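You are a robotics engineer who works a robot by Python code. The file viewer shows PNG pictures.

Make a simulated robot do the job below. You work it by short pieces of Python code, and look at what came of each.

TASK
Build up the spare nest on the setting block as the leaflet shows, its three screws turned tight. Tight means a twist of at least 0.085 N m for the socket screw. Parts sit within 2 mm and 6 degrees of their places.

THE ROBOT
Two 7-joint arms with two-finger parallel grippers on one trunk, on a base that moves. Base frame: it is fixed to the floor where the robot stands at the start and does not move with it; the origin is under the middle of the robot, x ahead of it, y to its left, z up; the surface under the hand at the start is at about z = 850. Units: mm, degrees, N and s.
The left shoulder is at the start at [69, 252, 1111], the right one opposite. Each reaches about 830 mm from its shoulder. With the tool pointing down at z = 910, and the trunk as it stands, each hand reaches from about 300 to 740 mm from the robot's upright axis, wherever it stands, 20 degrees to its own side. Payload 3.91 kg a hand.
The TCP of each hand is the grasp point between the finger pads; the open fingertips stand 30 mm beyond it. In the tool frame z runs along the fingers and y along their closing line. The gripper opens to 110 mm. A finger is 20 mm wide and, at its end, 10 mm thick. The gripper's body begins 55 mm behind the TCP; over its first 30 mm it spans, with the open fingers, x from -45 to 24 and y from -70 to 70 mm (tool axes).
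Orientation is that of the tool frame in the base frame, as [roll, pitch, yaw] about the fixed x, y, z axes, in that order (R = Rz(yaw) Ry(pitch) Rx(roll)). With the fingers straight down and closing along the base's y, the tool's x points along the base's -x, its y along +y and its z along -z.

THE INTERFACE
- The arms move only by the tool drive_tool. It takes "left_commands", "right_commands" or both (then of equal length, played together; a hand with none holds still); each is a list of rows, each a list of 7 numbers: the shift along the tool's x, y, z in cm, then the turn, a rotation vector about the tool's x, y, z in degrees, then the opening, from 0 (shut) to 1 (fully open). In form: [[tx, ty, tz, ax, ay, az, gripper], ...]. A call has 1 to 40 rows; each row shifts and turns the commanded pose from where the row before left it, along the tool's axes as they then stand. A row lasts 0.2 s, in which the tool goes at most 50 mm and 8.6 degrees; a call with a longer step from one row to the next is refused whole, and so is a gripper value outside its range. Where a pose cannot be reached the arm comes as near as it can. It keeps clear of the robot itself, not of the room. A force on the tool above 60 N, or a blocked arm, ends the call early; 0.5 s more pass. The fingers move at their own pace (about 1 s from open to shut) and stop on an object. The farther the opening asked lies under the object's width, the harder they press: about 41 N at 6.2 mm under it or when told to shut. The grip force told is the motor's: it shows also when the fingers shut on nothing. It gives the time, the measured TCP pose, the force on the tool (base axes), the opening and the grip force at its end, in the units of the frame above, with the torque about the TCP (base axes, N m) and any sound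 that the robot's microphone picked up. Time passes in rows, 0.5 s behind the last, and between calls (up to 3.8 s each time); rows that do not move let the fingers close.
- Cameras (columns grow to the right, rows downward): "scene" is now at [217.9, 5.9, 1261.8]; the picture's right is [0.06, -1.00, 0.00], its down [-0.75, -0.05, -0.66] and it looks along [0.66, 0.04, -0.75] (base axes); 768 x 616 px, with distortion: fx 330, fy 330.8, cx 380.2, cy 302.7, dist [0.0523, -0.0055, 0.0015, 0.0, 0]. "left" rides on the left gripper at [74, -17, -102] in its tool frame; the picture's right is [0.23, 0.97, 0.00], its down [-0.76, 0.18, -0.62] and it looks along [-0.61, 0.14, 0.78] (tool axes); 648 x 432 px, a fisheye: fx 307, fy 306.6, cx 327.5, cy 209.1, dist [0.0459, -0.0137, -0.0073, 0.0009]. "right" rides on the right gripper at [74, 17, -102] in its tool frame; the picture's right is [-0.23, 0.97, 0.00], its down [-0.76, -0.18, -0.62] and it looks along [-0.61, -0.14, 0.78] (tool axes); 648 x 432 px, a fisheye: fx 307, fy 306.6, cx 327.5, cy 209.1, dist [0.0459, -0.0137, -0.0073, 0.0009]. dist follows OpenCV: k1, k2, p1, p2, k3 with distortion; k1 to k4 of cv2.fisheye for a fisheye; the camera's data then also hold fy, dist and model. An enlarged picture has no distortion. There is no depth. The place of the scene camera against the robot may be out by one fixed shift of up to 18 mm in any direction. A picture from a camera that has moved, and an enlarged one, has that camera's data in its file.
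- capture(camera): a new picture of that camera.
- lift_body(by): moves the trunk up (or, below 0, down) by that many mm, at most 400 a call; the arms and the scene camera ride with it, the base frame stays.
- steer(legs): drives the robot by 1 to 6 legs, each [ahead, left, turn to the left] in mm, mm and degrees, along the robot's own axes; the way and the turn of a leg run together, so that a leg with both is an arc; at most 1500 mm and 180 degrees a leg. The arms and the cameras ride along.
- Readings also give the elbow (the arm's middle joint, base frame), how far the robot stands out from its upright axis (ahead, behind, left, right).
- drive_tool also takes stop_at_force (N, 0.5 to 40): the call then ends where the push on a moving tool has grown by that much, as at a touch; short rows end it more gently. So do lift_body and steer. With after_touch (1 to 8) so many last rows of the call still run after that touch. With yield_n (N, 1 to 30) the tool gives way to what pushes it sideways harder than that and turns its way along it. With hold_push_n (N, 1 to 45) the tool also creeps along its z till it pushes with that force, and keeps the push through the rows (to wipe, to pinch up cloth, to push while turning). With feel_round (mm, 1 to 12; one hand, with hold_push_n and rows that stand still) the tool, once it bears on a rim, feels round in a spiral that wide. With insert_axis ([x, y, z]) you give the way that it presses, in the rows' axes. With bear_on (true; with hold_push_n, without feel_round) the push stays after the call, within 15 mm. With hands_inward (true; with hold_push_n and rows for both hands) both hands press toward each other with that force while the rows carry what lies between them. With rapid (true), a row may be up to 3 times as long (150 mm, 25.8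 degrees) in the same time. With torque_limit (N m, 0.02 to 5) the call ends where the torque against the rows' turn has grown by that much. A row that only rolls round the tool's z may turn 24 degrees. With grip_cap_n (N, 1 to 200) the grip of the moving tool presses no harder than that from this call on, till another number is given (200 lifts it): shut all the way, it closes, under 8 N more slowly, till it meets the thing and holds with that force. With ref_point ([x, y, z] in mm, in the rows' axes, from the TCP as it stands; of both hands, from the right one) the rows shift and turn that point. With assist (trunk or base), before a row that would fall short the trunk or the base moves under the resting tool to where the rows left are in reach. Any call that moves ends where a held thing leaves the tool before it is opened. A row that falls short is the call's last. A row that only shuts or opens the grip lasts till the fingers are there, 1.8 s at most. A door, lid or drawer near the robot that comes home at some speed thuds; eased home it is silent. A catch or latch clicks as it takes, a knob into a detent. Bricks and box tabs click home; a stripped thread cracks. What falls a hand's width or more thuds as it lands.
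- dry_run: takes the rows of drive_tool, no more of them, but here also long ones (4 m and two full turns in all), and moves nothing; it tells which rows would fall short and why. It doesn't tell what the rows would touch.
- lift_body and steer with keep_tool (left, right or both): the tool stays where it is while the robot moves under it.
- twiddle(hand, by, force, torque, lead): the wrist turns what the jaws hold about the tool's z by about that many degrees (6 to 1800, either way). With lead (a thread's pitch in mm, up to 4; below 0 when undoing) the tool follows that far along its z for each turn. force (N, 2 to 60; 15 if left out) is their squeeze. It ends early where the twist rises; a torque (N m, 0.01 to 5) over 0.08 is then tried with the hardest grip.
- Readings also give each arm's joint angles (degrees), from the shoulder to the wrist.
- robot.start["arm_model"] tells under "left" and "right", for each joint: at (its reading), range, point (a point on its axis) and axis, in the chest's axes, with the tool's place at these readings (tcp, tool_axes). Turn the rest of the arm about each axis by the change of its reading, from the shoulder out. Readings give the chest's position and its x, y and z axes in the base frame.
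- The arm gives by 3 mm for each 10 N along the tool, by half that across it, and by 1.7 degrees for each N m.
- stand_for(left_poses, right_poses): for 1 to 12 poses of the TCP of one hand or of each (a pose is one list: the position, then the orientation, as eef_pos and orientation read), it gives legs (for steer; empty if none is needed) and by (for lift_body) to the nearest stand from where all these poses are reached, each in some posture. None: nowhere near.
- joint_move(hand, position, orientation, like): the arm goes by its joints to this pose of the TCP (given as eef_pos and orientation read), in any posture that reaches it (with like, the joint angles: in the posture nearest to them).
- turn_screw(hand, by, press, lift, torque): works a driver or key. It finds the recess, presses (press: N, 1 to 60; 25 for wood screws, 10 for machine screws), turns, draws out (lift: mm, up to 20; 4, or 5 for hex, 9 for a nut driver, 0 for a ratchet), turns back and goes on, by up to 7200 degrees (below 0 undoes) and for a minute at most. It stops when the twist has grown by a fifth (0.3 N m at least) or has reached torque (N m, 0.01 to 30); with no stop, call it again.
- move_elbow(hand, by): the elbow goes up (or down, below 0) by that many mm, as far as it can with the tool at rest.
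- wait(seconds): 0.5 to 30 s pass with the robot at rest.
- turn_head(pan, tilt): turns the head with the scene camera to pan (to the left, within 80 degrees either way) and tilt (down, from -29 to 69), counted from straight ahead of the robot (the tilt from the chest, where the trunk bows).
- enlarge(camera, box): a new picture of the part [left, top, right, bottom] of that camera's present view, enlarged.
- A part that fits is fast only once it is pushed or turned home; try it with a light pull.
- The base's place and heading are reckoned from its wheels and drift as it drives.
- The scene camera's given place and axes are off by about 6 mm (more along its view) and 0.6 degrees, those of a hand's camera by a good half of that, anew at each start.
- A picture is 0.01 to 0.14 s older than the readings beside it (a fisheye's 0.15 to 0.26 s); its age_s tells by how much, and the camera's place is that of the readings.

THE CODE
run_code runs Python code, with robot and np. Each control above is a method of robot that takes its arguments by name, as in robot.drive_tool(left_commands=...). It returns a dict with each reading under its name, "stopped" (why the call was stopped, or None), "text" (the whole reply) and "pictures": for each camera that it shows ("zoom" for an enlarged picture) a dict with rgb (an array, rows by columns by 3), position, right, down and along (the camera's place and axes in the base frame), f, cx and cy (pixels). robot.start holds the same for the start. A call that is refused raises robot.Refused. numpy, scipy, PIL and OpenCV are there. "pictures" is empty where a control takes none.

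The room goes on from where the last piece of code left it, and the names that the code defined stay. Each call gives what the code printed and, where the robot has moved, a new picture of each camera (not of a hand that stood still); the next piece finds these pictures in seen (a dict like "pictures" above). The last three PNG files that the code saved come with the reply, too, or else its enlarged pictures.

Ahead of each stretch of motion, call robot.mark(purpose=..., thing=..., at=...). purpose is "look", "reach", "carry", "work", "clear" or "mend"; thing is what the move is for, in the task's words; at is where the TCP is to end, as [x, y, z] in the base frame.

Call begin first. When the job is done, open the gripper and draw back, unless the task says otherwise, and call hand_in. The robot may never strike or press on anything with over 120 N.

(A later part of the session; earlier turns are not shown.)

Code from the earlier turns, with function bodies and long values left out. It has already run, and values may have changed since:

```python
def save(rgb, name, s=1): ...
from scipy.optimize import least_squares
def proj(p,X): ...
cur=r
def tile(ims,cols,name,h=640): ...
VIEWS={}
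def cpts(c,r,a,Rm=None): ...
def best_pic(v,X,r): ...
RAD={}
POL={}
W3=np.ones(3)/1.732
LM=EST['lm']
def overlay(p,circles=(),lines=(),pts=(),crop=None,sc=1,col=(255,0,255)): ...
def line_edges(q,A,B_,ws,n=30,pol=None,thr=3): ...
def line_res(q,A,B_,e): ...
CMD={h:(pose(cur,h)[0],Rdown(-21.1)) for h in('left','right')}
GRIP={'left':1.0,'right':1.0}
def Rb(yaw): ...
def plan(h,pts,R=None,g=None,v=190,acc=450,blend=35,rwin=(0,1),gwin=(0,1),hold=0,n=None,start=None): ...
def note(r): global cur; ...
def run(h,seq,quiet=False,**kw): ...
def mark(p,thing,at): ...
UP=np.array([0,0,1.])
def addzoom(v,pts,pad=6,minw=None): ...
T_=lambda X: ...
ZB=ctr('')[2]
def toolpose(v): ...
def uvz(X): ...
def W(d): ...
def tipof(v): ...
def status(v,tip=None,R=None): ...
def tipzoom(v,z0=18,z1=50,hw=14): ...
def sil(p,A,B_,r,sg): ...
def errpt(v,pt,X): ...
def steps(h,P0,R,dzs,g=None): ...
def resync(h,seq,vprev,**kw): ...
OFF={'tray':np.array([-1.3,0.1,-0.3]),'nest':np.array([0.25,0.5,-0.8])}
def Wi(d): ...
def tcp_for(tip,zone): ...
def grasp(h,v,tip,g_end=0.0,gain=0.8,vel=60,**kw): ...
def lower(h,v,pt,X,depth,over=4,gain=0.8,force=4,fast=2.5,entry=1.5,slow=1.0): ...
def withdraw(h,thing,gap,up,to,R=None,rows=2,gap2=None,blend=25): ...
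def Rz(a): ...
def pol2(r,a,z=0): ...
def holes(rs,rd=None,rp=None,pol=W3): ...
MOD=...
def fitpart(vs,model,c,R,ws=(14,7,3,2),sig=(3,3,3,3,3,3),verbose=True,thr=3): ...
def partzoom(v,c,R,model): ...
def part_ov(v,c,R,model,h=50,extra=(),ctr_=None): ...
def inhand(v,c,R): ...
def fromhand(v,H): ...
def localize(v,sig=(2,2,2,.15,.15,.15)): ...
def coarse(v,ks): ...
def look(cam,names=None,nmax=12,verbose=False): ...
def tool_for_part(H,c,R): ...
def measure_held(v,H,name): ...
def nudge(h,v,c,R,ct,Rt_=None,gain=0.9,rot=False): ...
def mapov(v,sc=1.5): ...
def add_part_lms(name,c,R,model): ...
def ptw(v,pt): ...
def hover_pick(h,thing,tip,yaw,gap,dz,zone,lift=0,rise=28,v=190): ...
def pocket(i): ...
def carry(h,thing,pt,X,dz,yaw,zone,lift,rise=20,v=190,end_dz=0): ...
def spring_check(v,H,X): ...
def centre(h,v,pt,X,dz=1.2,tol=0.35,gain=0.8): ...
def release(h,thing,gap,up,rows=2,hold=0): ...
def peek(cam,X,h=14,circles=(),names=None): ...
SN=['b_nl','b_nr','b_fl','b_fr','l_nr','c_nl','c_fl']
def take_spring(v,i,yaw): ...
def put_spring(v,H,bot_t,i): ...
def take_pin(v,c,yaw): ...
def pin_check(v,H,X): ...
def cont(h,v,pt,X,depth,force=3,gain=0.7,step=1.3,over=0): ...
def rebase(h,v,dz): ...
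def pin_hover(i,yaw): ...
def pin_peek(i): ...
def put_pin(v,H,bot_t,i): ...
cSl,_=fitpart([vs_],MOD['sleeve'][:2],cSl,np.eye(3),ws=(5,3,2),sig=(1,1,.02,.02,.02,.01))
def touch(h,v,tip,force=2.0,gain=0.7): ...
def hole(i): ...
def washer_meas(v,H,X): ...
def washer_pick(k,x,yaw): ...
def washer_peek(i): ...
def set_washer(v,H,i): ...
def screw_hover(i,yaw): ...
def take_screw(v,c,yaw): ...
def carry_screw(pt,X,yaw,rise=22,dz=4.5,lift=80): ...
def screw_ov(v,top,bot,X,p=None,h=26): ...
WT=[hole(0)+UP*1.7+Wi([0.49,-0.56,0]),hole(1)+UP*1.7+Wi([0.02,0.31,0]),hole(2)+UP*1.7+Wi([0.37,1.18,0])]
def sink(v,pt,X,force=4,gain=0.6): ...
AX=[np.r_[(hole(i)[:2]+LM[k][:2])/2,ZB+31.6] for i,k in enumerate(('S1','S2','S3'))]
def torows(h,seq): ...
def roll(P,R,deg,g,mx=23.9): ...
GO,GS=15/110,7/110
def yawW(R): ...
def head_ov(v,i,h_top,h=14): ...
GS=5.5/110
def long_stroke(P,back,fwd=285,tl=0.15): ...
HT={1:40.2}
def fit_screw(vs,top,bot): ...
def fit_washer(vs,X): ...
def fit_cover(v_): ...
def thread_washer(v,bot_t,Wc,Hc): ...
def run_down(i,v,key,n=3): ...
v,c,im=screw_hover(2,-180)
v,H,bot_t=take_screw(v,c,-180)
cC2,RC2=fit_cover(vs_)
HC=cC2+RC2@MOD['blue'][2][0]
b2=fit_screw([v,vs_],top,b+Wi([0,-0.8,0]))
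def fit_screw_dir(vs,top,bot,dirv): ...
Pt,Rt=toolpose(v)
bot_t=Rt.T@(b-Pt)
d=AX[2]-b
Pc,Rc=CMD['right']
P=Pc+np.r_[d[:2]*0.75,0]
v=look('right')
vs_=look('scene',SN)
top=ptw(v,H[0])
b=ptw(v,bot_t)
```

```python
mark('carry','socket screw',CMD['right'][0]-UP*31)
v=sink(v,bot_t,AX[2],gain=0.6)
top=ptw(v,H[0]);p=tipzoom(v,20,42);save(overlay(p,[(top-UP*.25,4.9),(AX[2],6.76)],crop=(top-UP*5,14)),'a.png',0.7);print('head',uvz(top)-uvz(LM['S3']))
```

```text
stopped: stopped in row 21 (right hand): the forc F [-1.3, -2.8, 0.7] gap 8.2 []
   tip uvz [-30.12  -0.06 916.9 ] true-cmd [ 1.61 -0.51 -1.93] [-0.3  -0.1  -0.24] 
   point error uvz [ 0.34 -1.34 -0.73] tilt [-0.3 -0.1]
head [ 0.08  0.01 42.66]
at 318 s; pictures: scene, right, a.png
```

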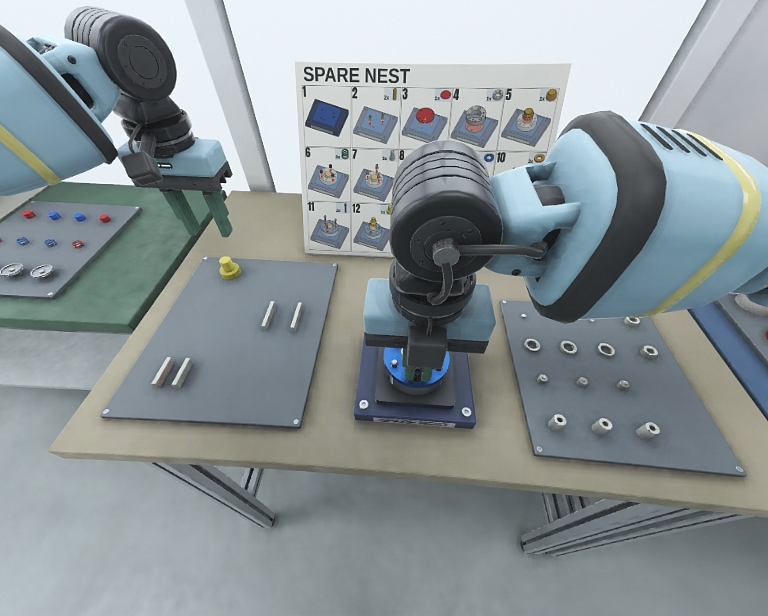

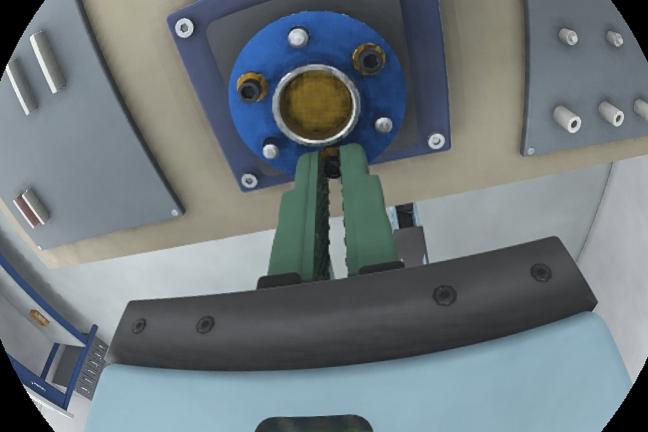

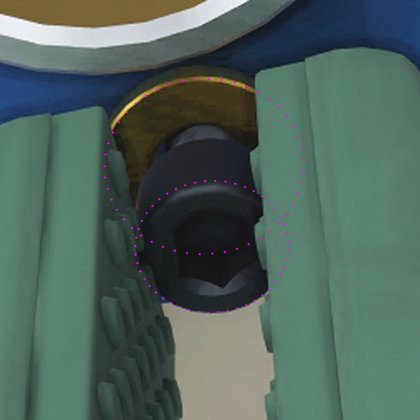

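```python
AX=[np.r_[LM[k][:2],ZB+31.6] for k in('S1','S2','S3')]
Pc,Rc=CMD['right']
v,ims=run_down(2,v,'S3');tile(ims,3,'a.png',400)
```

```text
wound back: tips 39.23 off [-0.78  1.12] head 42.67
r157 corr [ 4.08  1.61 -1.01  0.12 -0.08  0.44] [('b_nr', 0.01), ('b_fl', 0.02), ('l_fr', 0.09)] WEAK FIX
  stroke None F [-0.7, -2.2, 1.3] T [-0.03, 0.02, 0.0] gap 7.9 27.9 tips 38.71 [-0.27  0.15]
wound back: tips 38.62 off [-0.31  0.92] head 41.88
r159 corr [ 4.45  2.5  -4.35  0.13 -0.43  0.83] [('b_fl', 0.04), ('l_fr', 0.34)] WEAK FIX
  stroke None F [-1.3, -3.2, 0.4] T [-0.03, -0.03, 0.0] gap 7.8 24.0 tips 35.4 [-0.48  2.17]
wound back: tips 41.87 off [-0.23 -0.3 ] head 41.09
r161 corr [ 4.    0.93  0.2   0.04 -0.08  0.33] [('b_nr', 0.01), ('b_fl', 0.03), ('l_fr', 0.11)] WEAK FIX
  stroke None F [0.1, -0.5, -0.4] T [0.01, 0.03, 0.0] gap 5.6 0.2 tips 41.25 [-0.42  0.23]
at 340 s; pictures: scene, right, a.png
```

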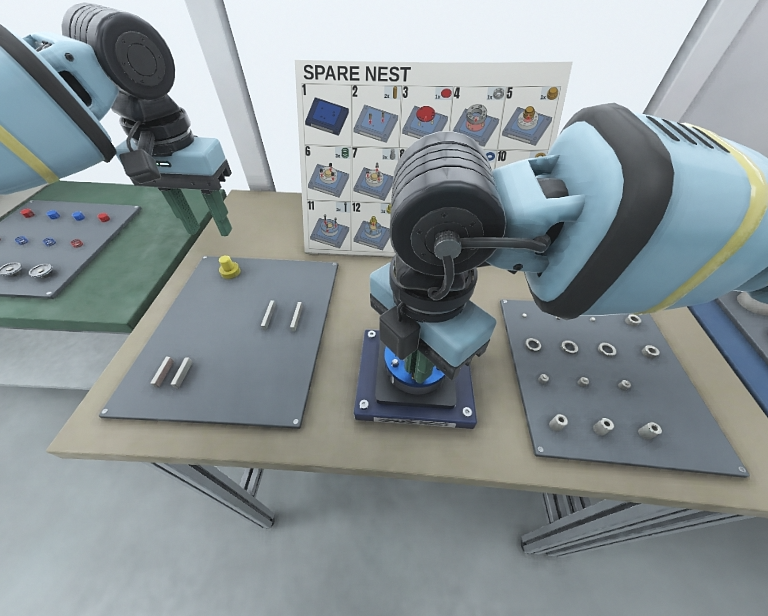

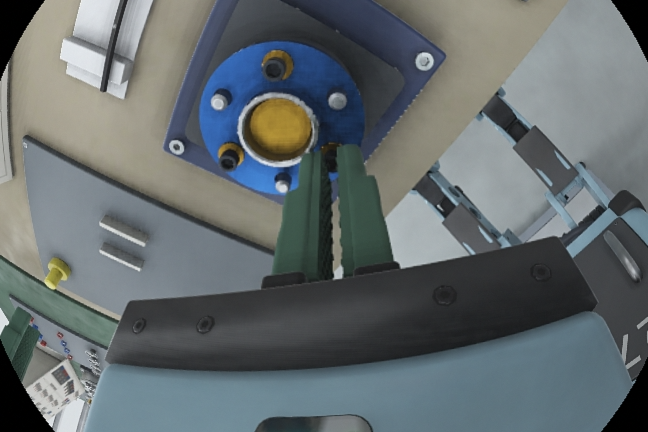

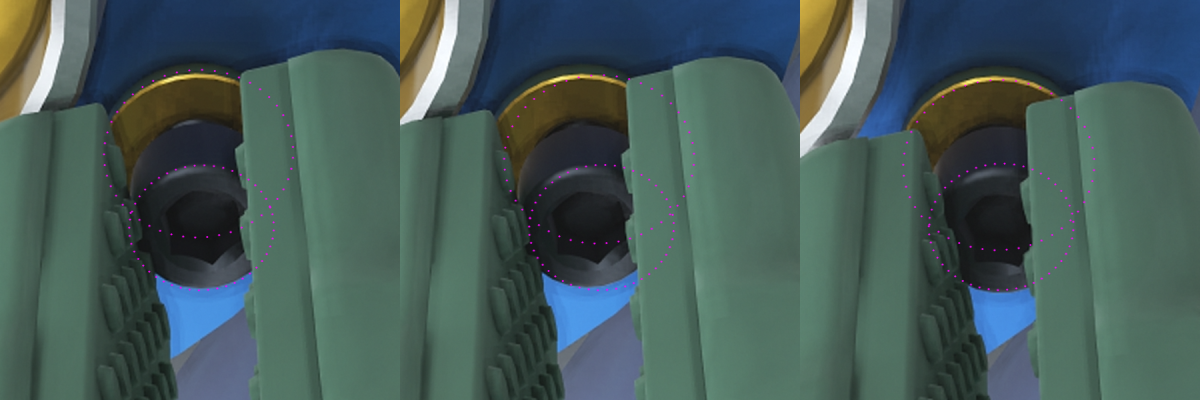

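```python
v=look('right',verbose=True);status(v)
addzoom(v,cpts(cSl,22,np.arange(8)*np.pi/4))
cS3,_=fitpart([v],MOD['sleeve'][:2],cSl,np.eye(3),ws=(7,3,2),sig=(1,1,1,.02,.02,.01))
Pc,Rc=CMD['right'];q7=cur['right_joint angles'][6];P=Pc-UP*2.0
mark('mend','socket screw',P)
seq=[(Pc,Rc,GO)]+roll(Pc,Rc,-(q7+148),GO);R=seq[-1][1];seq+=[(P,R,GO)]*3
run('right',seq,quiet=True)
v=look('right',verbose=True);print('tips',tipof(v)[2]-ZB,W(tipof(v)-AX[2])[:2])
addzoom(v,cpts(cSl,22,np.arange(8)*np.pi/4))
cS3,_=fitpart([v],MOD['sleeve'][:2],cSl,np.eye(3),ws=(7,3,2),sig=(1,1,.05,.02,.02,.01))
LM['slv']=cS3-UP*1.0;RAD['slv']=16.16;POL['slv']=W3
save(head_ov(v,2,41.1),'a.png',0.7)
```

```text
r162 corr [ 4.    0.93  0.2   0.04 -0.08  0.33] [('b_nr', 0.01), ('b_fl', 0.03), ('l_fr', 0.11)] WEAK FIX
   tip uvz [-30.42   0.23 919.76] true-cmd [ 1.14  1.08 -1.52] [-0.3   0.12  0.02] 
   fit uvz [  0.33  -0.31 916.27] tilt(u,v) [-0. -0.] yaw 21.7 inl 0.78
r163 corr [ 1.72  1.3  -0.96  0.01 -0.11  0.12] [('b_nr', 0.01), ('b_nl', 0.03), ('b_fr', 0.04), ('rg1', 0.26), ('l_nr', 0.03), ('c_fl', 0.1)] 
tips 38.6816631489321 [-0.58 -0.2 ]
   fit uvz [  0.38  -0.29 916.28] tilt(u,v) [0. 0.] yaw 21.7 inl 0.31
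at 344 s; pictures: scene, right, a.png
```

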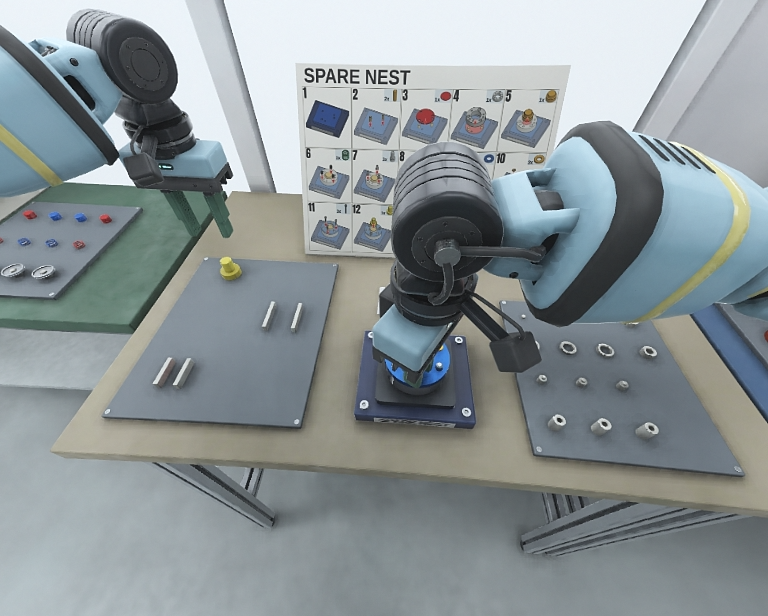

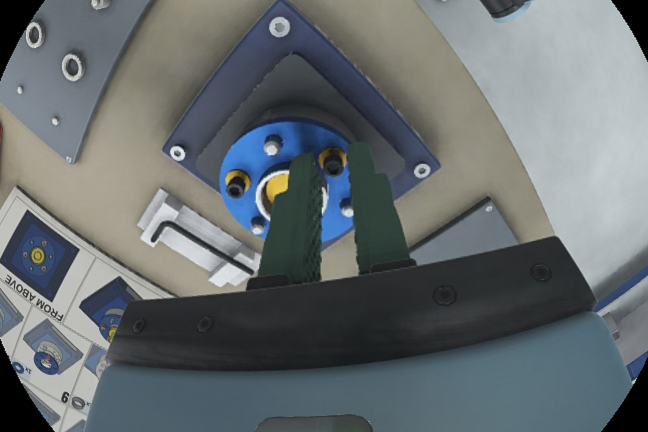

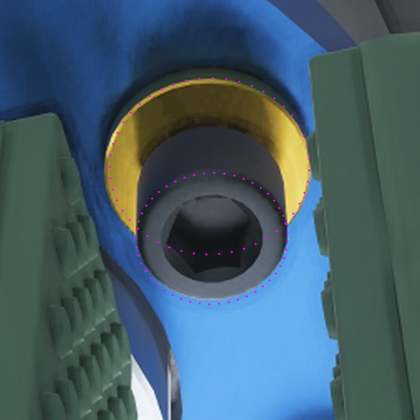

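```python
Pc,Rc=CMD['right'];P=Pc+UP*0.35+Wi([0.3,0,0]);dtrue=toolpose(v)[0]-Pc
mark('work','socket screw',P)
seq=[(P,Rc,GO),(P,Rc,GS)]+roll(P,Rc,285,GS);seq+=[seq[-1]]
r=run('right',seq,quiet=True,torque_limit=0.15);print(r['stopped'],r['right_finger_gap'],r['right_finger_force'],r['right_ft_torque'],r['right_contact_force'])
HT[2]=40.3
MID={0:-120,1:-60,2:-180};X0={0:-6.5,1:6.5,2:6.5}
def arc_pose(C,yaw,x0,z):   # commanded pose with the commanded screw axis C at tool x = x0
    R=Rb(yaw);return np.r_[(np.array(C)-R[:,0]*x0)[:2],z],R
if not r['stopped'] and r['right_finger_gap']>7:
    Pc,Rc=CMD['right'];Cc=AX[2]-dtrue
    P1,R1=arc_pose(Cc,MID[2],X0[2],Pc[2]+0.5);P2=np.r_[P1[:2],ZB+34.8+30-dtrue[2]]
    seq=[(Pc+UP*.5,Rc,GO)];GRIP['right']=GO
    seq+=plan('right',[P1],R1,v=15,acc=100,start=(Pc+UP*.5,Rc))+[((P1+P2)/2,R1,GO)]+[(P2,R1,GO)]*3
    run('right',seq,quiet=True)
    v=look('right',verbose=True);Pt,Rt=toolpose(v);print('screw in tool',Rt.T@(np.r_[AX[2][:2],ZB+HT[2]]-Pt),'tips',tipof(v)[2]-ZB,'yaw',yawW(Rt),cur['right_contact_force'])
    save(head_ov(v,2,HT[2],h=18),'a.png',0.8)
```

```text
None 7.7 24.5 [0.0, 0.01, 0.04] [-0.3, -0.1, -0.5]
r164 corr [ 4.55 -0.08  0.35  0.08  0.03 -0.08] [('slv', 0.09), ('b_fl', 0.02), ('b_nr', 0.05), ('b_nl', 0.07), ('scr1_h', 0.07), ('c_nl', 0.06), ('l_nr', 0.03), ('scr2_h', 0.14), ('l_nl', 0.13)] 
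screw in tool [ 6.36 -0.93 25.53] tips 35.8404531858107 yaw 179.57961095429368 [0.1, 0.2, 0.0]
at 351 s; pictures: scene, right, a.png
```

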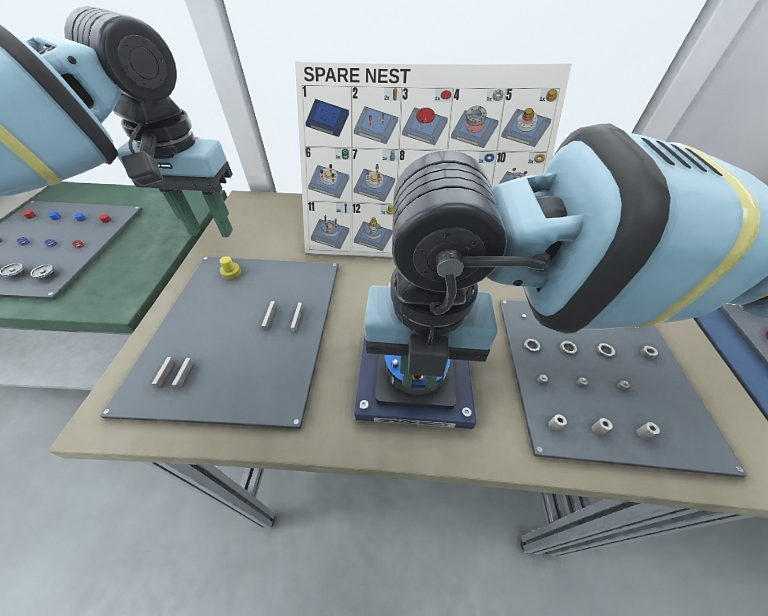

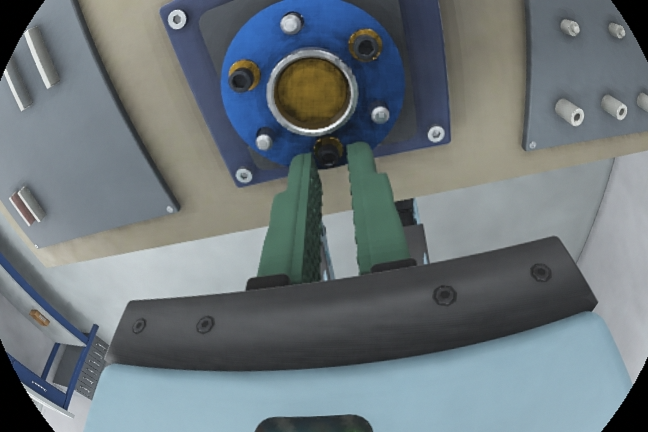

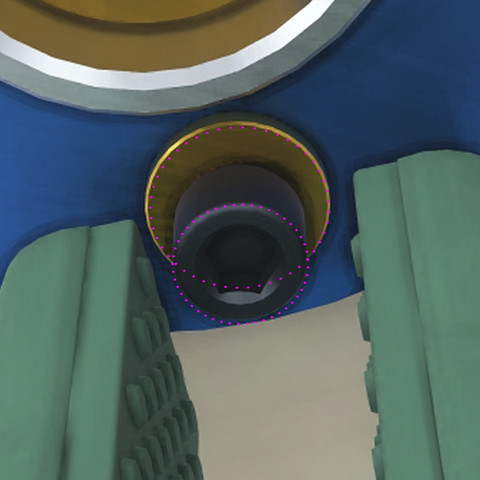

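```python
SW=35
def arc_seq(C,y0,y1,x0,z,g,prof):
    f=np.cumsum(prof)/np.sum(prof);return [(*arc_pose(C,y0+(y1-y0)*t,x0,z),g) for t in f]
def report(v,i):
    Pt,Rt=toolpose(v);s_=Rt.T@(AX[i]-Pt);n=Rt.T@(LM['slv']-Pt);g=cur['right_finger_gap']/2
    dx=max(abs(n[0])-10,0);dy=max(abs(n[1])-(g+10),g-abs(n[1]),0)
    print('   yaw %.1f screw in tool %s tips %.2f sleeve clearance %.2f F %s T %s gap %s/%s'%(yawW(Rt),s_[:2],tipof(v)[2]-ZB,np.hypot(dx,dy)-19.2,cur['right_contact_force'],cur['right_ft_torque'],cur['right_finger_gap'],cur['right_finger_force']))
    return Rt@np.array([s_[0]-X0[i],s_[1],0])
i=2;err=report(v,i)
Pc,Rc=CMD['right'];Cc=Pc+Rc[:,0]*X0[i]+0.7*err;zc=Pc[2]-(tipof(v)[2]-ZB-34.3)
seq=arc_seq(Cc,MID[i],MID[i]+SW,X0[i],zc,GO,[1,1,1,1,0.6]);seq+=[seq[-1]]*2
run('right',seq,quiet=True);v=look('right');e1=report(v,i);im1=head_ov(v,i,HT[i],h=18)
def ref_run(rows_deg,grips,i,**kw):
    rows=[[0.,0.,0.,0.,0.,float(a),float(g)] for a,g in zip(rows_deg,grips)]
    r=robot.drive_tool(right_commands=rows,ref_point=[X0[i],0,0],**kw);GRIP['right']=grips[-1];note(r);return r
PF=[8,17,20,17,8]
r=ref_run([0]+PF+[0,0],[GS]*8,i,torque_limit=0.13);print(r['stopped'],r['t'])
if not r['stopped']: CMD['right']=arc_pose(Cc,MID[i]-SW,X0[i],zc)
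v=look('right');e2=report(v,i);HT[i]-=70/360
tile([im1,head_ov(v,i,HT[i],h=18)],2,'a.png',500)
```

```text
yaw 179.6 screw in tool [ 6.36 -0.96] tips 35.84 sleeve clearance 8.32 F [0.1, 0.2, 0.0] T [0.0, 0.0, -0.03] gap 14.7/0.0
   yaw -145.4 screw in tool [6.09 0.15] tips 33.08 sleeve clearance 1.74 F [-0.8, 0.2, 0.6] T [-0.01, -0.01, -0.01] gap 14.7/0.0
Traceback (most recent call last):
  File "code104", line 18, in <module>
    r=ref_run([0]+PF+[0,0],[GS]*8,i,torque_limit=0.13);print(r['stopped'],r['t'])
  File "code104", line 16, in ref_run
    r=robot.drive_tool(right_commands=rows,ref_point=[X0[i],0,0],**kw);GRIP['right']=grips[-1];note(r);return r
Refused: row 4 steps farther than a row can; nothing moved
at 353 s; pictures: scene, right, a.png
```

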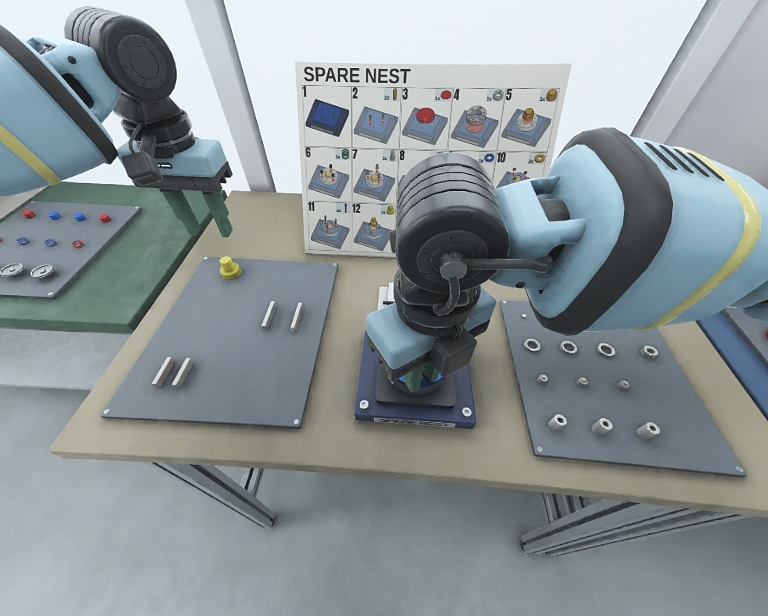

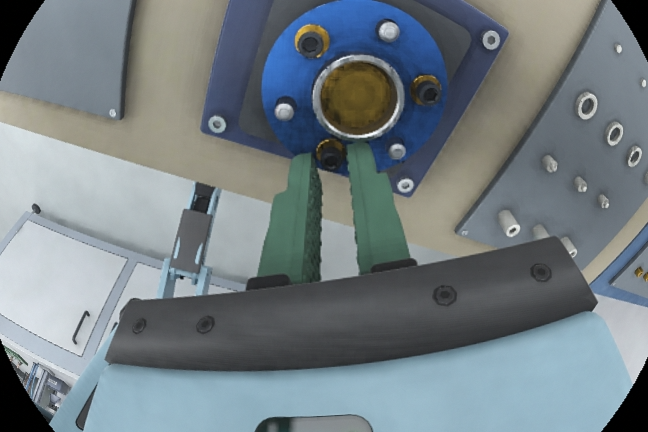

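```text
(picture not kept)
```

```python
PF=[9.5,17,17,17,9.5];zc+=0.8
P0,R0=arc_pose(Cc,MID[i]+SW,X0[i],zc)
seq=[(P0,R0,GO),(P0,R0,GS)]+arc_seq(Cc,MID[i]+SW,MID[i]-SW,X0[i],zc,GS,PF);seq+=[seq[-1]]*2
r=run('right',seq,quiet=True,torque_limit=0.13);print(r['stopped'],r['t'])
v=look('right');e2=report(v,i);HT[i]-=70/360
tile([im1,head_ov(v,i,HT[i],h=18)],2,'a.png',500)
```

```text
None 354.6
   yaw 144.7 screw in tool [6.2  0.05] tips 33.91 sleeve clearance 2.17 F [-0.8, -0.3, 0.3] T [0.0, -0.01, -0.04] gap 8.9/27.3
at 355 s; pictures: scene, right, a.png
```

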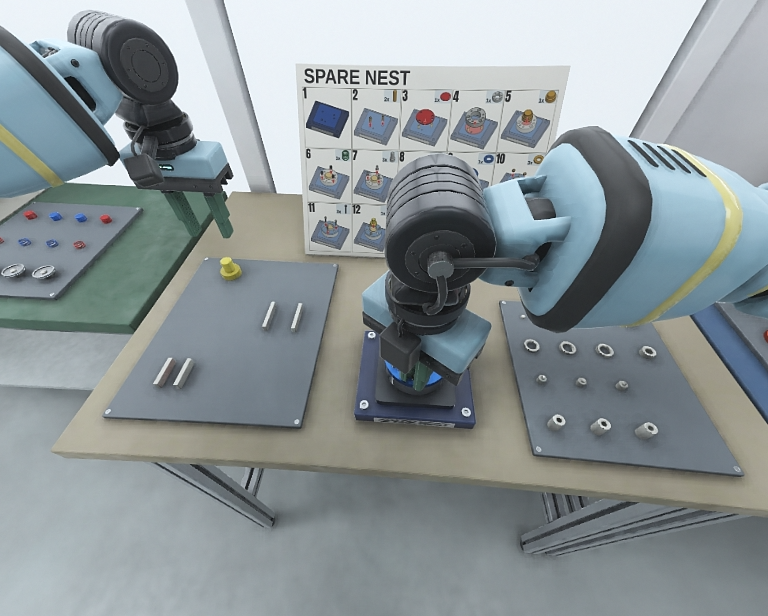

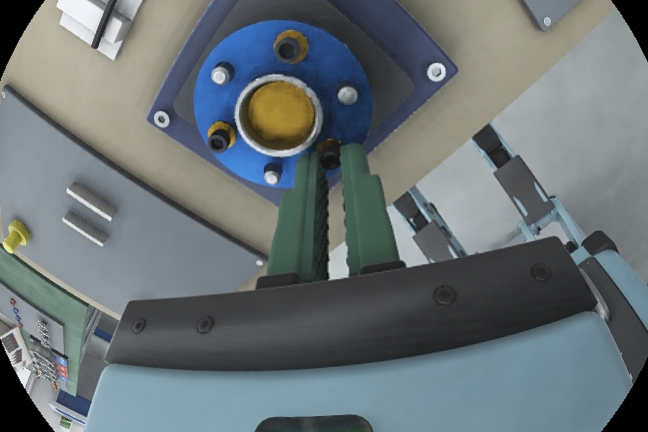

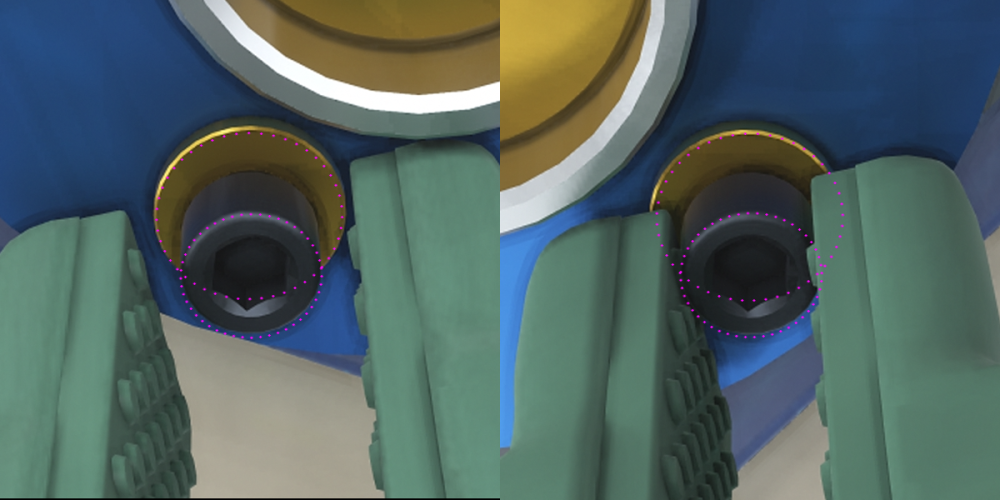

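```python
GM=6.5/110
def tq(r,i):
    R=CMD['right'][1];F=np.array(r.get('right_mean force',r['right_contact_force']));arm=-R[:,0]*X0[i]/1000
    return r['right_ft_torque'][2]+np.cross(arm,F)[2]
def strokes(i,nmax,tl=0.10):
    global Cc,zc,v
    for k in range(nmax):
        P1,R1=CMD['right'];y1=MID[i]+((yawW(R1)-MID[i]+180)%360-180)
        seq=[(P1,R1,GO)]
        if y1<MID[i]+SW-1:
            seq+=arc_seq(Cc,y1,MID[i]+SW,X0[i],zc,GO,[9.5,16.5,16.5,16.5,11] if y1<MID[i]-20 else [1]*int(np.ceil((MID[i]+SW-y1)/12)))
        P0,R0=arc_pose(Cc,MID[i]+SW,X0[i],zc)
        seq+=[(P0,R0,GO),(P0,R0,GM)]+arc_seq(Cc,MID[i]+SW,MID[i]-SW,X0[i],zc,GM,PF);seq+=[seq[-1]]*(2 if k%3==2 else 1)
        try: r=run('right',seq,quiet=True,torque_limit=tl)
        except robot.Refused as ex:
            print('refused',ex);return None,seq
        HT[i]-=70/360
        print(k,'t',r['t'],'Tz %.3f'%tq(r,i),'F',r['right_contact_force'],'gap',r['right_finger_gap'],r['right_finger_force'],'head~%.2f'%HT[i],[r[x] for x in r if 'sound' in x])
        if r['stopped'] or r['right_finger_gap']<7.5: return r,seq
        if k%3==2:
            v=look('right');e=report(v,i)
            tz=tipof(v)[2]-ZB
            if not 33.0<tz<35.0 and abs(tz-34)<3: zc+=np.clip(34.0-tz,-0.6,0.6)
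    return r,seq
r,seq=strokes(2,15)
v=look('right');report(v,2);save(head_ov(v,2,HT[2],h=16),'a.png',0.8)
```

```text
0 t 358.3 Tz -0.019 F [-1.7, -0.6, 0.3] gap 9.0 26.4 head~39.91 []
1 t 362.0 Tz -0.011 F [0.3, -3.0, 0.9] gap 8.9 26.9 head~39.72 []
2 t 365.9 Tz 0.018 F [-0.5, -4.4, 0.4] gap 8.7 27.4 head~39.52 []
   yaw 144.4 screw in tool [5.17 0.05] tips 33.87 sleeve clearance 1.10 F [-0.5, -4.4, 0.4] T [-0.11, 0.01, 0.0] gap 8.7/27.4
3 t 370.2 Tz 0.045 F [-3.3, -4.7, -0.4] gap 8.3 25.7 head~39.33 []
4 t 374.8 Tz 0.017 F [-2.3, -4.1, 0.2] gap 8.4 25.7 head~39.13 []
5 t 379.3 Tz 0.035 F [-1.2, -4.7, 0.7] gap 8.9 26.0 head~38.94 []
   yaw 144.7 screw in tool [4.78 0.07] tips 34.28 sleeve clearance 0.76 F [-1.2, -4.7, 0.7] T [-0.15, 0.09, 0.0] gap 8.9/26.0
6 t 383.6 Tz -0.016 F [-2.6, -5.7, 0.1] gap 8.9 14.5 head~38.74 []
7 t 387.9 Tz 0.007 F [-3.7, -4.6, 0.9] gap 8.7 26.0 head~38.55 []
8 t 392.0 Tz -0.010 F [-2.8, -6.3, 1.6] gap 8.8 27.0 head~38.36 []
   yaw 144.8 screw in tool [4.09 0.04] tips 33.91 sleeve clearance 0.12 F [-2.8, -6.3, 1.6] T [-0.21, 0.09, -0.05] gap 8.8/27.0
9 t 396.6 Tz 0.049 F [-3.0, -6.4, 0.7] gap 8.7 26.2 head~38.16 []
10 t 400.9 Tz 0.060 F [-4.1, -7.7, 0.2] gap 8.8 13.9 head~37.97 []
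t 405.3 stopped stopped in row 12 (right hand): the torque grew by the amount asked; the commanded pose is now the measured one
  right [558.6, 83.5, 943.0] [179.5, -0.3, -22.9] F [0.1, -1.1, -0.3] T [-0.05, 0.01, 0.0] gap 7.6 gf 27.6 q [113.5, 19.3, -81.7, 110.9, -92.3, 98.4, 92.9]
t: 405.3
left_eef_pos: [873.7, 307.2, 977.5]
left_orientation: [-179.9, 0.0, 158.2]
left_contact_force: [-0.7, -0.4, 1.1]
left_ft_torque: [-0.01, -0.02, 0.01]
left_finger_gap: 40.0
left_finger_force: 0.2
left_joint angles: [117.1, 35.9, -77.8, 67.9, 84.7, -100.0, 30.7]
left_elbow: [663.6, 531.0, 1118.0]
right_eef_pos: [558.6, 83.5, 943.0]
right_orientation: [179.5, -0.3, -22.9]
right_contact_force: [0.1, -1.1, -0.3]
right_ft_torque: [-0.05, 0.01, 0.0]
right_finger_gap: 7.6
right_finger_force: 27.6
right_joint angles: [113.5, 19.3, -81.7, 110.9, -92.3, 98.4, 92.9]
right_elbow: [427.4, -190.2, 1092.1]
right joints allow a turn about the tool's z of: [80.0, -260.0]
trunk travel left (down, up): [-381.0, 134.0]
robot x, y, heading: [180.9, 260.0, -21.1]
stands out: [680.0, 298.0, 496.0, 393.0]
chest position: [228.3, 243.5, 1126.4]
chest axes: [[0.82, -0.3158, -0.4773], [0.3595, 0.9332, 0.0002], [0.4453, -0.1717, 0.8787]]
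head pan, tilt: [3.6, 48.6]
stopped in row 12 (right hand): the torque grew by the amount asked; the commanded pose is now the measured one
   read-cmd [-1.98 -5.11 -1.66] [-0.58  0.09 33.8 ]
11 t 405.3 Tz 0.003 F [0.1, -1.1, -0.3] gap 7.6 27.6 head~37.77 []
   yaw 178.7 screw in tool [ 3.84 -0.01] tips 34.34 sleeve clearance 5.29 F [0.1, -1.1, -0.3] T [-0.05, 0.01, 0.0] gap 7.6/27.6
at 405 s; pictures: scene, right, a.png
```

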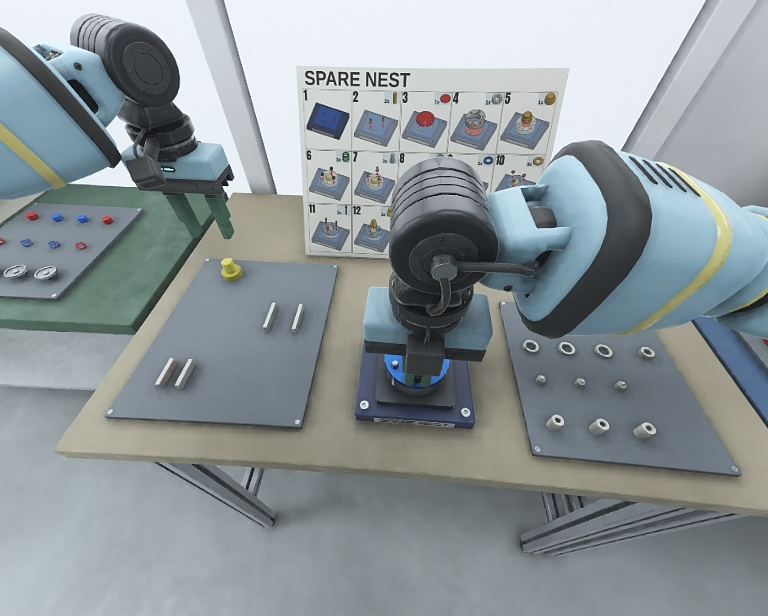

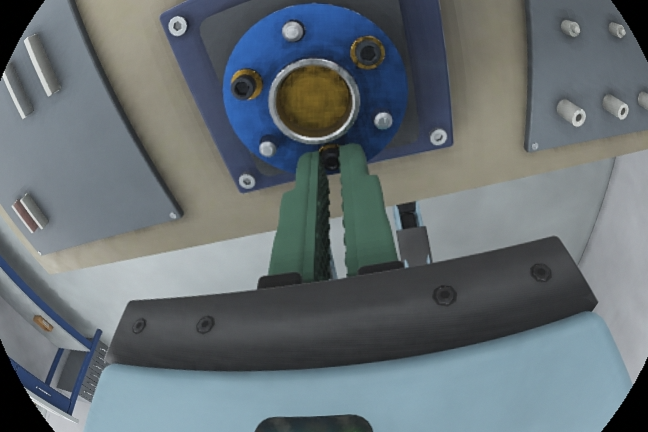

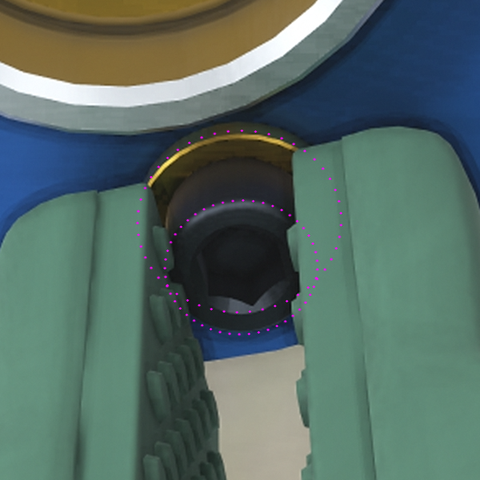

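```python
def reset_cmd(v):
    Pt,Rt=toolpose(v);CMD['right']=(Pt.copy(),Rt.copy());VIEWS[v]['cmd']=(Pt.copy(),Rt.copy())
reset_cmd(v)
rr=robot.capture(camera='right');print([k for k in rr if k!='pictures'])
def twist(i,v,deg,g,step=1.0,hold=3):
    Pt,Rt=toolpose(v);s_=Rt.T@(AX[i]-Pt);s_[2]=0;Pc,Rc=CMD['right'];C=Pc+Rc@s_;n=int(np.ceil(abs(deg)/step))
    seq=[(Pc,Rc,g)] if g!=GRIP['right'] else []
    for k in range(1,n+1):
        R=Rc@Rz(deg*k/n);seq.append((C-R@s_,R,g))
    seq+=[seq[-1]]*hold
    r=run('right',seq,quiet=True);arm=-(seq[-1][1]@s_)/1000
    tz=lambda r:r['right_ft_torque'][2]+np.cross(arm,np.array(r.get('right_mean force',r['right_contact_force'])))[2]
    print('twist',deg,'Tz %.3f'%tz(r),'F',r.get('right_mean force'),'T',r['right_ft_torque'],'gap',r['right_finger_gap'],r['right_finger_force'],[r[x] for x in r if 'sound' in x]);return r,tz
y0=yawW(toolpose(v)[1]);im0=head_ov(v,2,37.7,h=9)
r,tz=twist(2,v,3,GM)
v=look('right');print('turned',(y0-yawW(toolpose(v)[1])+180)%360-180);tile([im0,head_ov(v,2,37.7,h=9)],2,'a.png',450)
```

```text
['stopped', 'text', 'taken']
twist 3 Tz 0.061 F [-0.9, -2.74, 0.43] T [-0.03, 0.03, 0.05] gap 7.6 28.1 []
turned 3.0281547496830967
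at 407 s; pictures: scene, right, a.png
```

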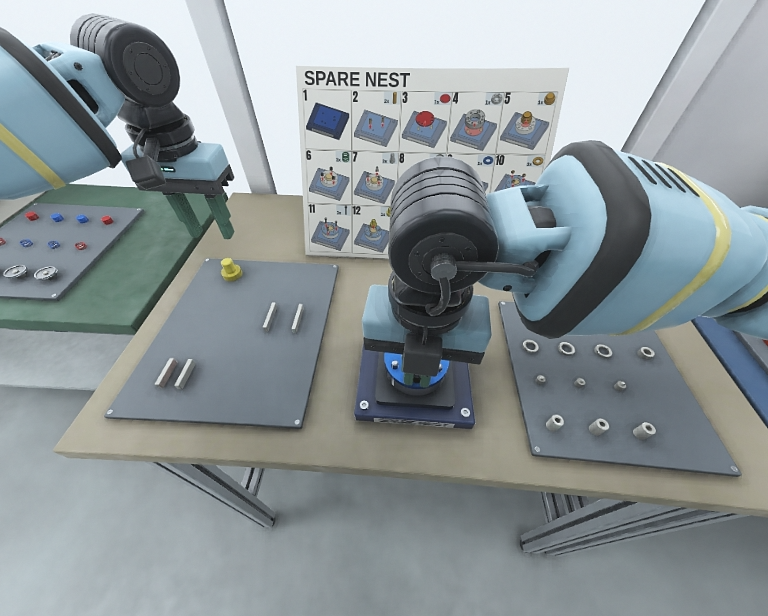

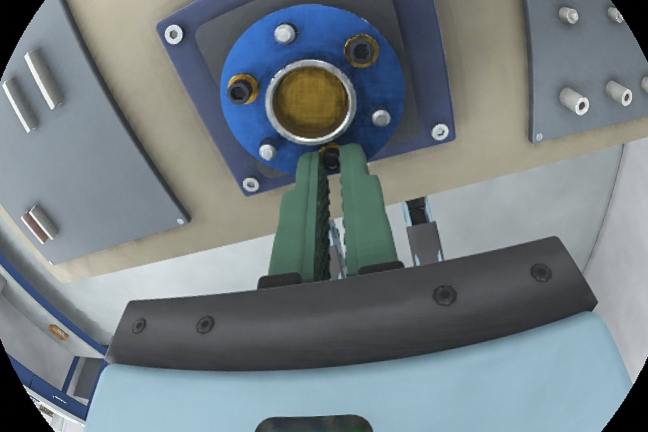

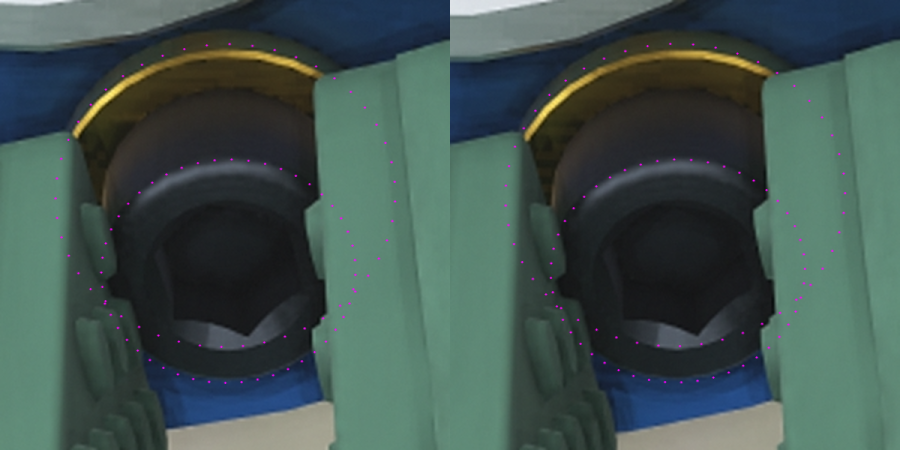

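```python
ims=[]
for k in range(2):
    r,tz=twist(2,v,10,GM,step=2.5,hold=2)
    v=look('right');ims.append(head_ov(v,2,37.7,h=9));report(v,2)
    if tz(r)>0.16: break
tile(ims,2,'a.png',450)
```

```text
twist 10 Tz 0.022 F [-1.14, -2.97, 0.74] T [-0.07, -0.01, 0.01] gap 7.6 28.0 []
   yaw 165.9 screw in tool [ 3.97 -0.02] tips 34.40 sleeve clearance 4.34 F [-0.9, -2.3, 0.9] T [-0.07, -0.01, 0.01] gap 7.6/28.0
twist 10 Tz 0.061 F [-1.07, -2.97, 0.76] T [-0.08, 0.01, 0.05] gap 7.6 28.0 []
   yaw 155.9 screw in tool [ 4.13 -0.07] tips 34.39 sleeve clearance 2.81 F [-1.6, -2.0, 0.4] T [-0.08, 0.01, 0.05] gap 7.6/28.0
at 409 s; pictures: scene, right, a.png
```

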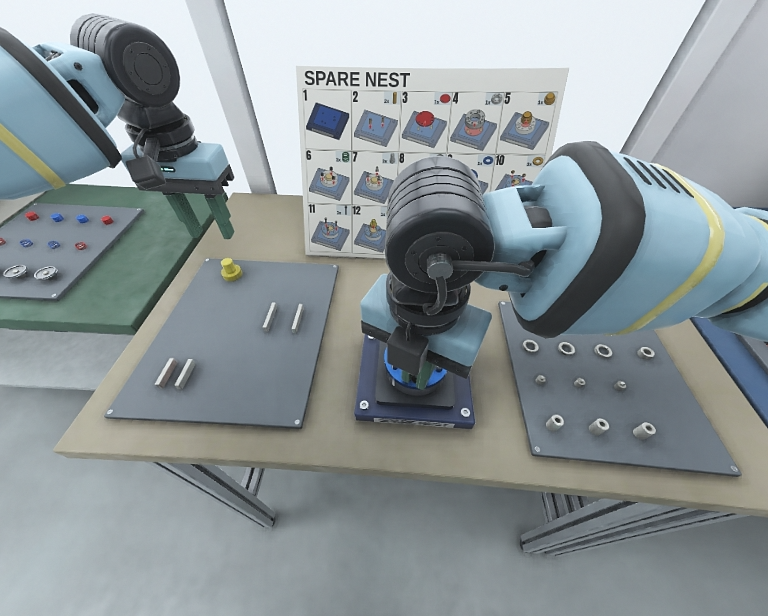

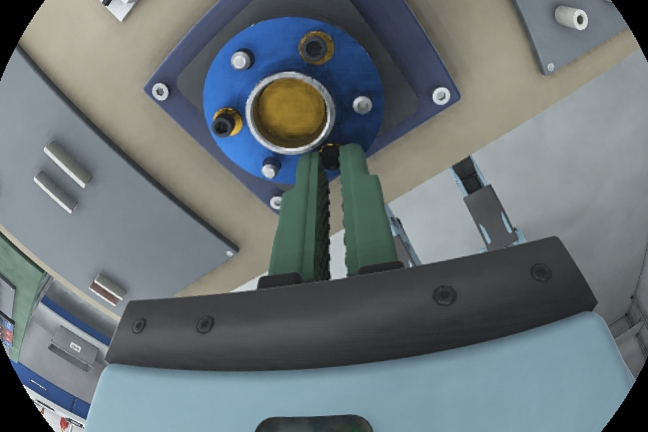

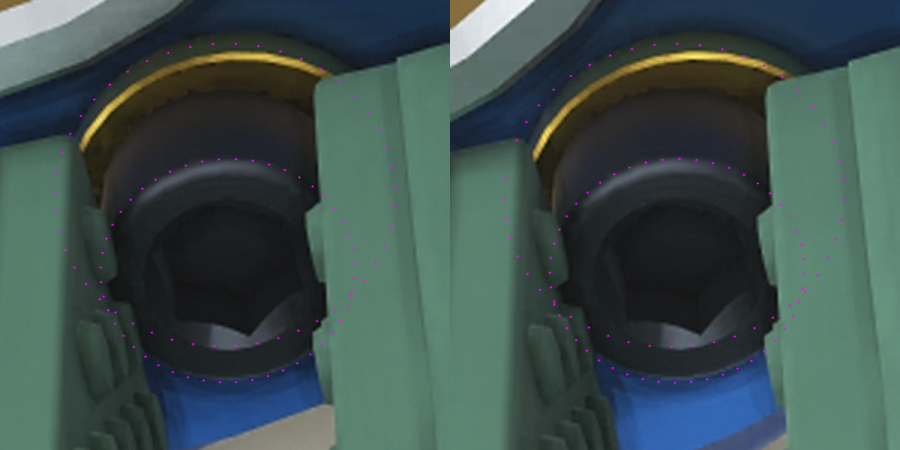

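```python
v=look('right');e=report(v,2);print('err',e, Wi(e))
Pt,Rt=toolpose(v);print('true',Pt,yawW(Rt),'cmd',CMD['right'][0],yawW(CMD['right'][1]),'read',cur['right_eef_pos'],cur['right_orientation'] if 'right_orientation' in cur else [k for k in cur])
print('tilt true',Rt[:,2],'cmd',CMD['right'][1][:,2])
im=robot.capture(camera='right')['pictures']['right']['rgb']
a=head_ov(v,2,37.7)
tile([im,a],2,'t.png',500)
```

```text
yaw 155.9 screw in tool [ 4.13 -0.07] tips 34.39 sleeve clearance 2.81 F [-1.6, -2.0, 0.4] T [-0.08, 0.01, 0.05] gap 7.6/28.0
err [-1.6   1.74 -0.01] [-0.84  2.21 -0.01]
true [562.31  85.96 942.9 ] 155.86292827648845 cmd [562.45  85.8  942.84] 155.70382943736308 read [558.6, 85.3, 944.3] [179.4, -0.4, -45.7]
tilt true [-0.   -0.01 -1.  ] cmd [ 0.   -0.01 -1.  ]
at 409 s; pictures: a.png, t.png
```

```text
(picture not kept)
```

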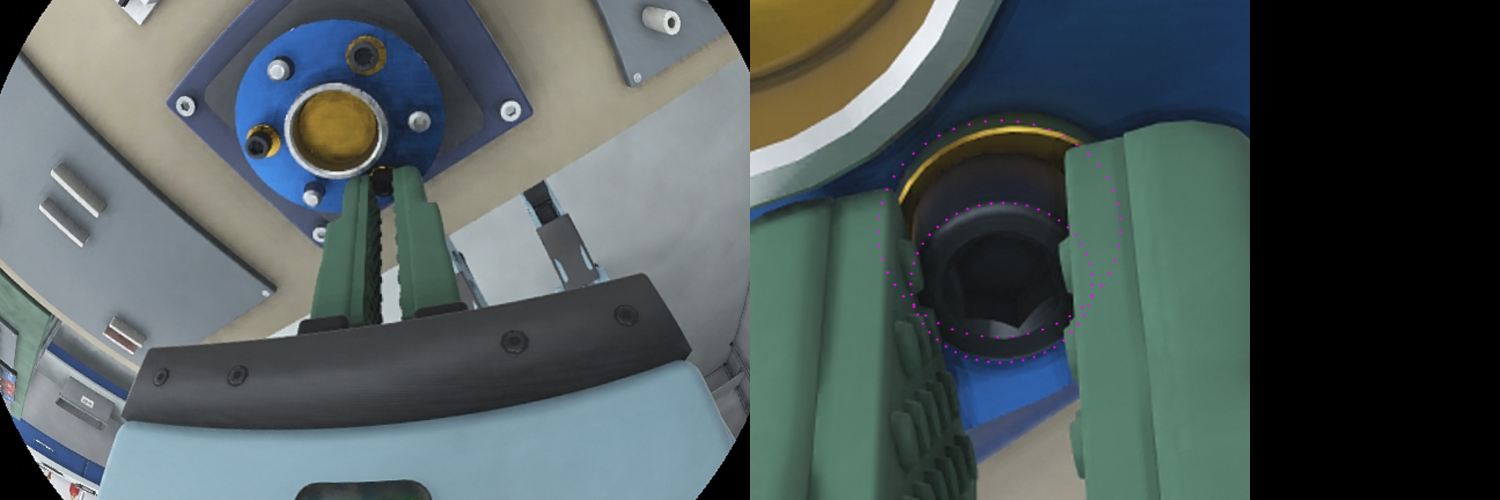

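```python
def strokes2(i,nmax,tl=0.15,gain=0.5,g=None):
    global Cc,zc,v
    g=GM if g is None else g
    for k in range(nmax):
        P1,R1=CMD['right'];y1=MID[i]+((yawW(R1)-MID[i]+180)%360-180)
        seq=[(P1,R1,GO)] if GRIP['right']!=GO else []
        if y1<MID[i]+SW-1:
            d=MID[i]+SW-y1
            seq+=arc_seq(Cc,y1,MID[i]+SW,X0[i],zc,GO,[9.5,16.5,16.5,16.5,11] if d>55 else [1]*int(np.ceil(d/12)))
        P0,R0=arc_pose(Cc,MID[i]+SW,X0[i],zc)
        seq+=[(P0,R0,GO),(P0,R0,g)]+arc_seq(Cc,MID[i]+SW,MID[i]-SW,X0[i],zc,g,PF);seq+=[seq[-1]]*2
        try: r=run('right',seq,quiet=True,torque_limit=tl)
        except robot.Refused as ex:
            print('refused',ex);return None,seq
        HT[i]-=70/360
        print(k,'t',r['t'],'Tz %.3f'%tq(r,i),'F',r.get('right_mean force',r['right_contact_force']),'gap',r['right_finger_gap'],r['right_finger_force'],'head~%.2f'%HT[i],[r[x] for x in r if 'sound' in x])
        v=look('right');e=report(v,i)
        if r['stopped'] or r['right_finger_gap']<7.2: return r,seq
        if np.linalg.norm(e)<4: Cc=Cc+gain*e*(np.linalg.norm(e)>0.5)
        else: print('large error');return r,seq
        tz=tipof(v)[2]-ZB
        if not 33.2<tz<34.8 and abs(tz-34)<3: zc+=np.clip(34.0-tz,-0.6,0.6)
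    return r,seq
Pc,Rc=CMD['right'];Cc=Pc+Rc[:,0]*X0[2]+0.8*e;zc=Pc[2]-0.3
HT[2]=37.7
print(Cc,AX[2],zc-30-ZB)
mark('work','third socket screw',np.r_[Cc[:2],zc])
r,seq=strokes2(2,1)
tile([head_ov(v,2,37.6)],1,'t.png',500)
```

```text
[565.68  82.52 942.89] [565.15  82.69 910.12] 34.02920459054178
0 t 413.1 Tz 0.014 F [-2.47, -2.89, 0.54] gap 7.9 12.4 head~37.51 []
   yaw 144.9 screw in tool [ 6.5  -0.06] tips 34.49 sleeve clearance 2.57 F [-3.4, -2.7, 0.7] T [-0.09, 0.05, -0.01] gap 7.9/12.4
at 413 s; pictures: scene, right, a.png, t.png
```

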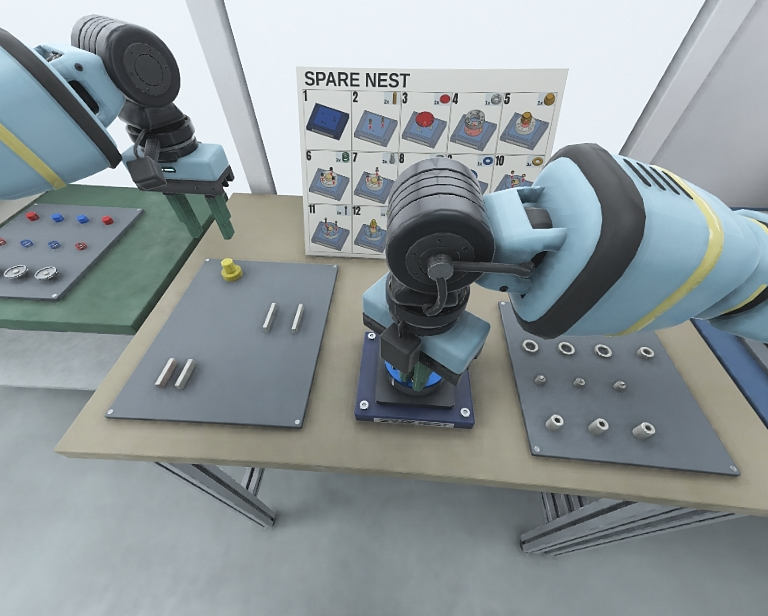

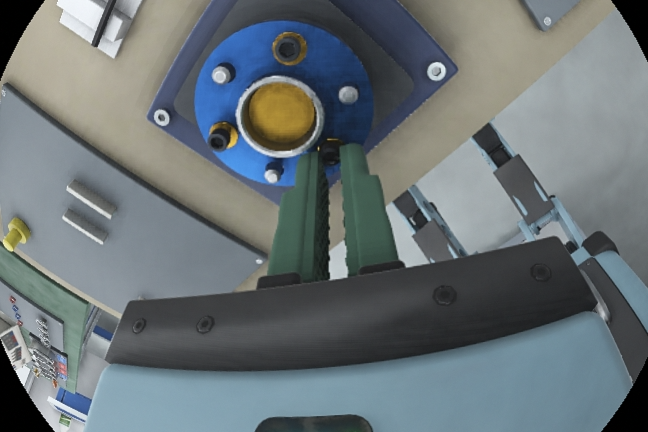

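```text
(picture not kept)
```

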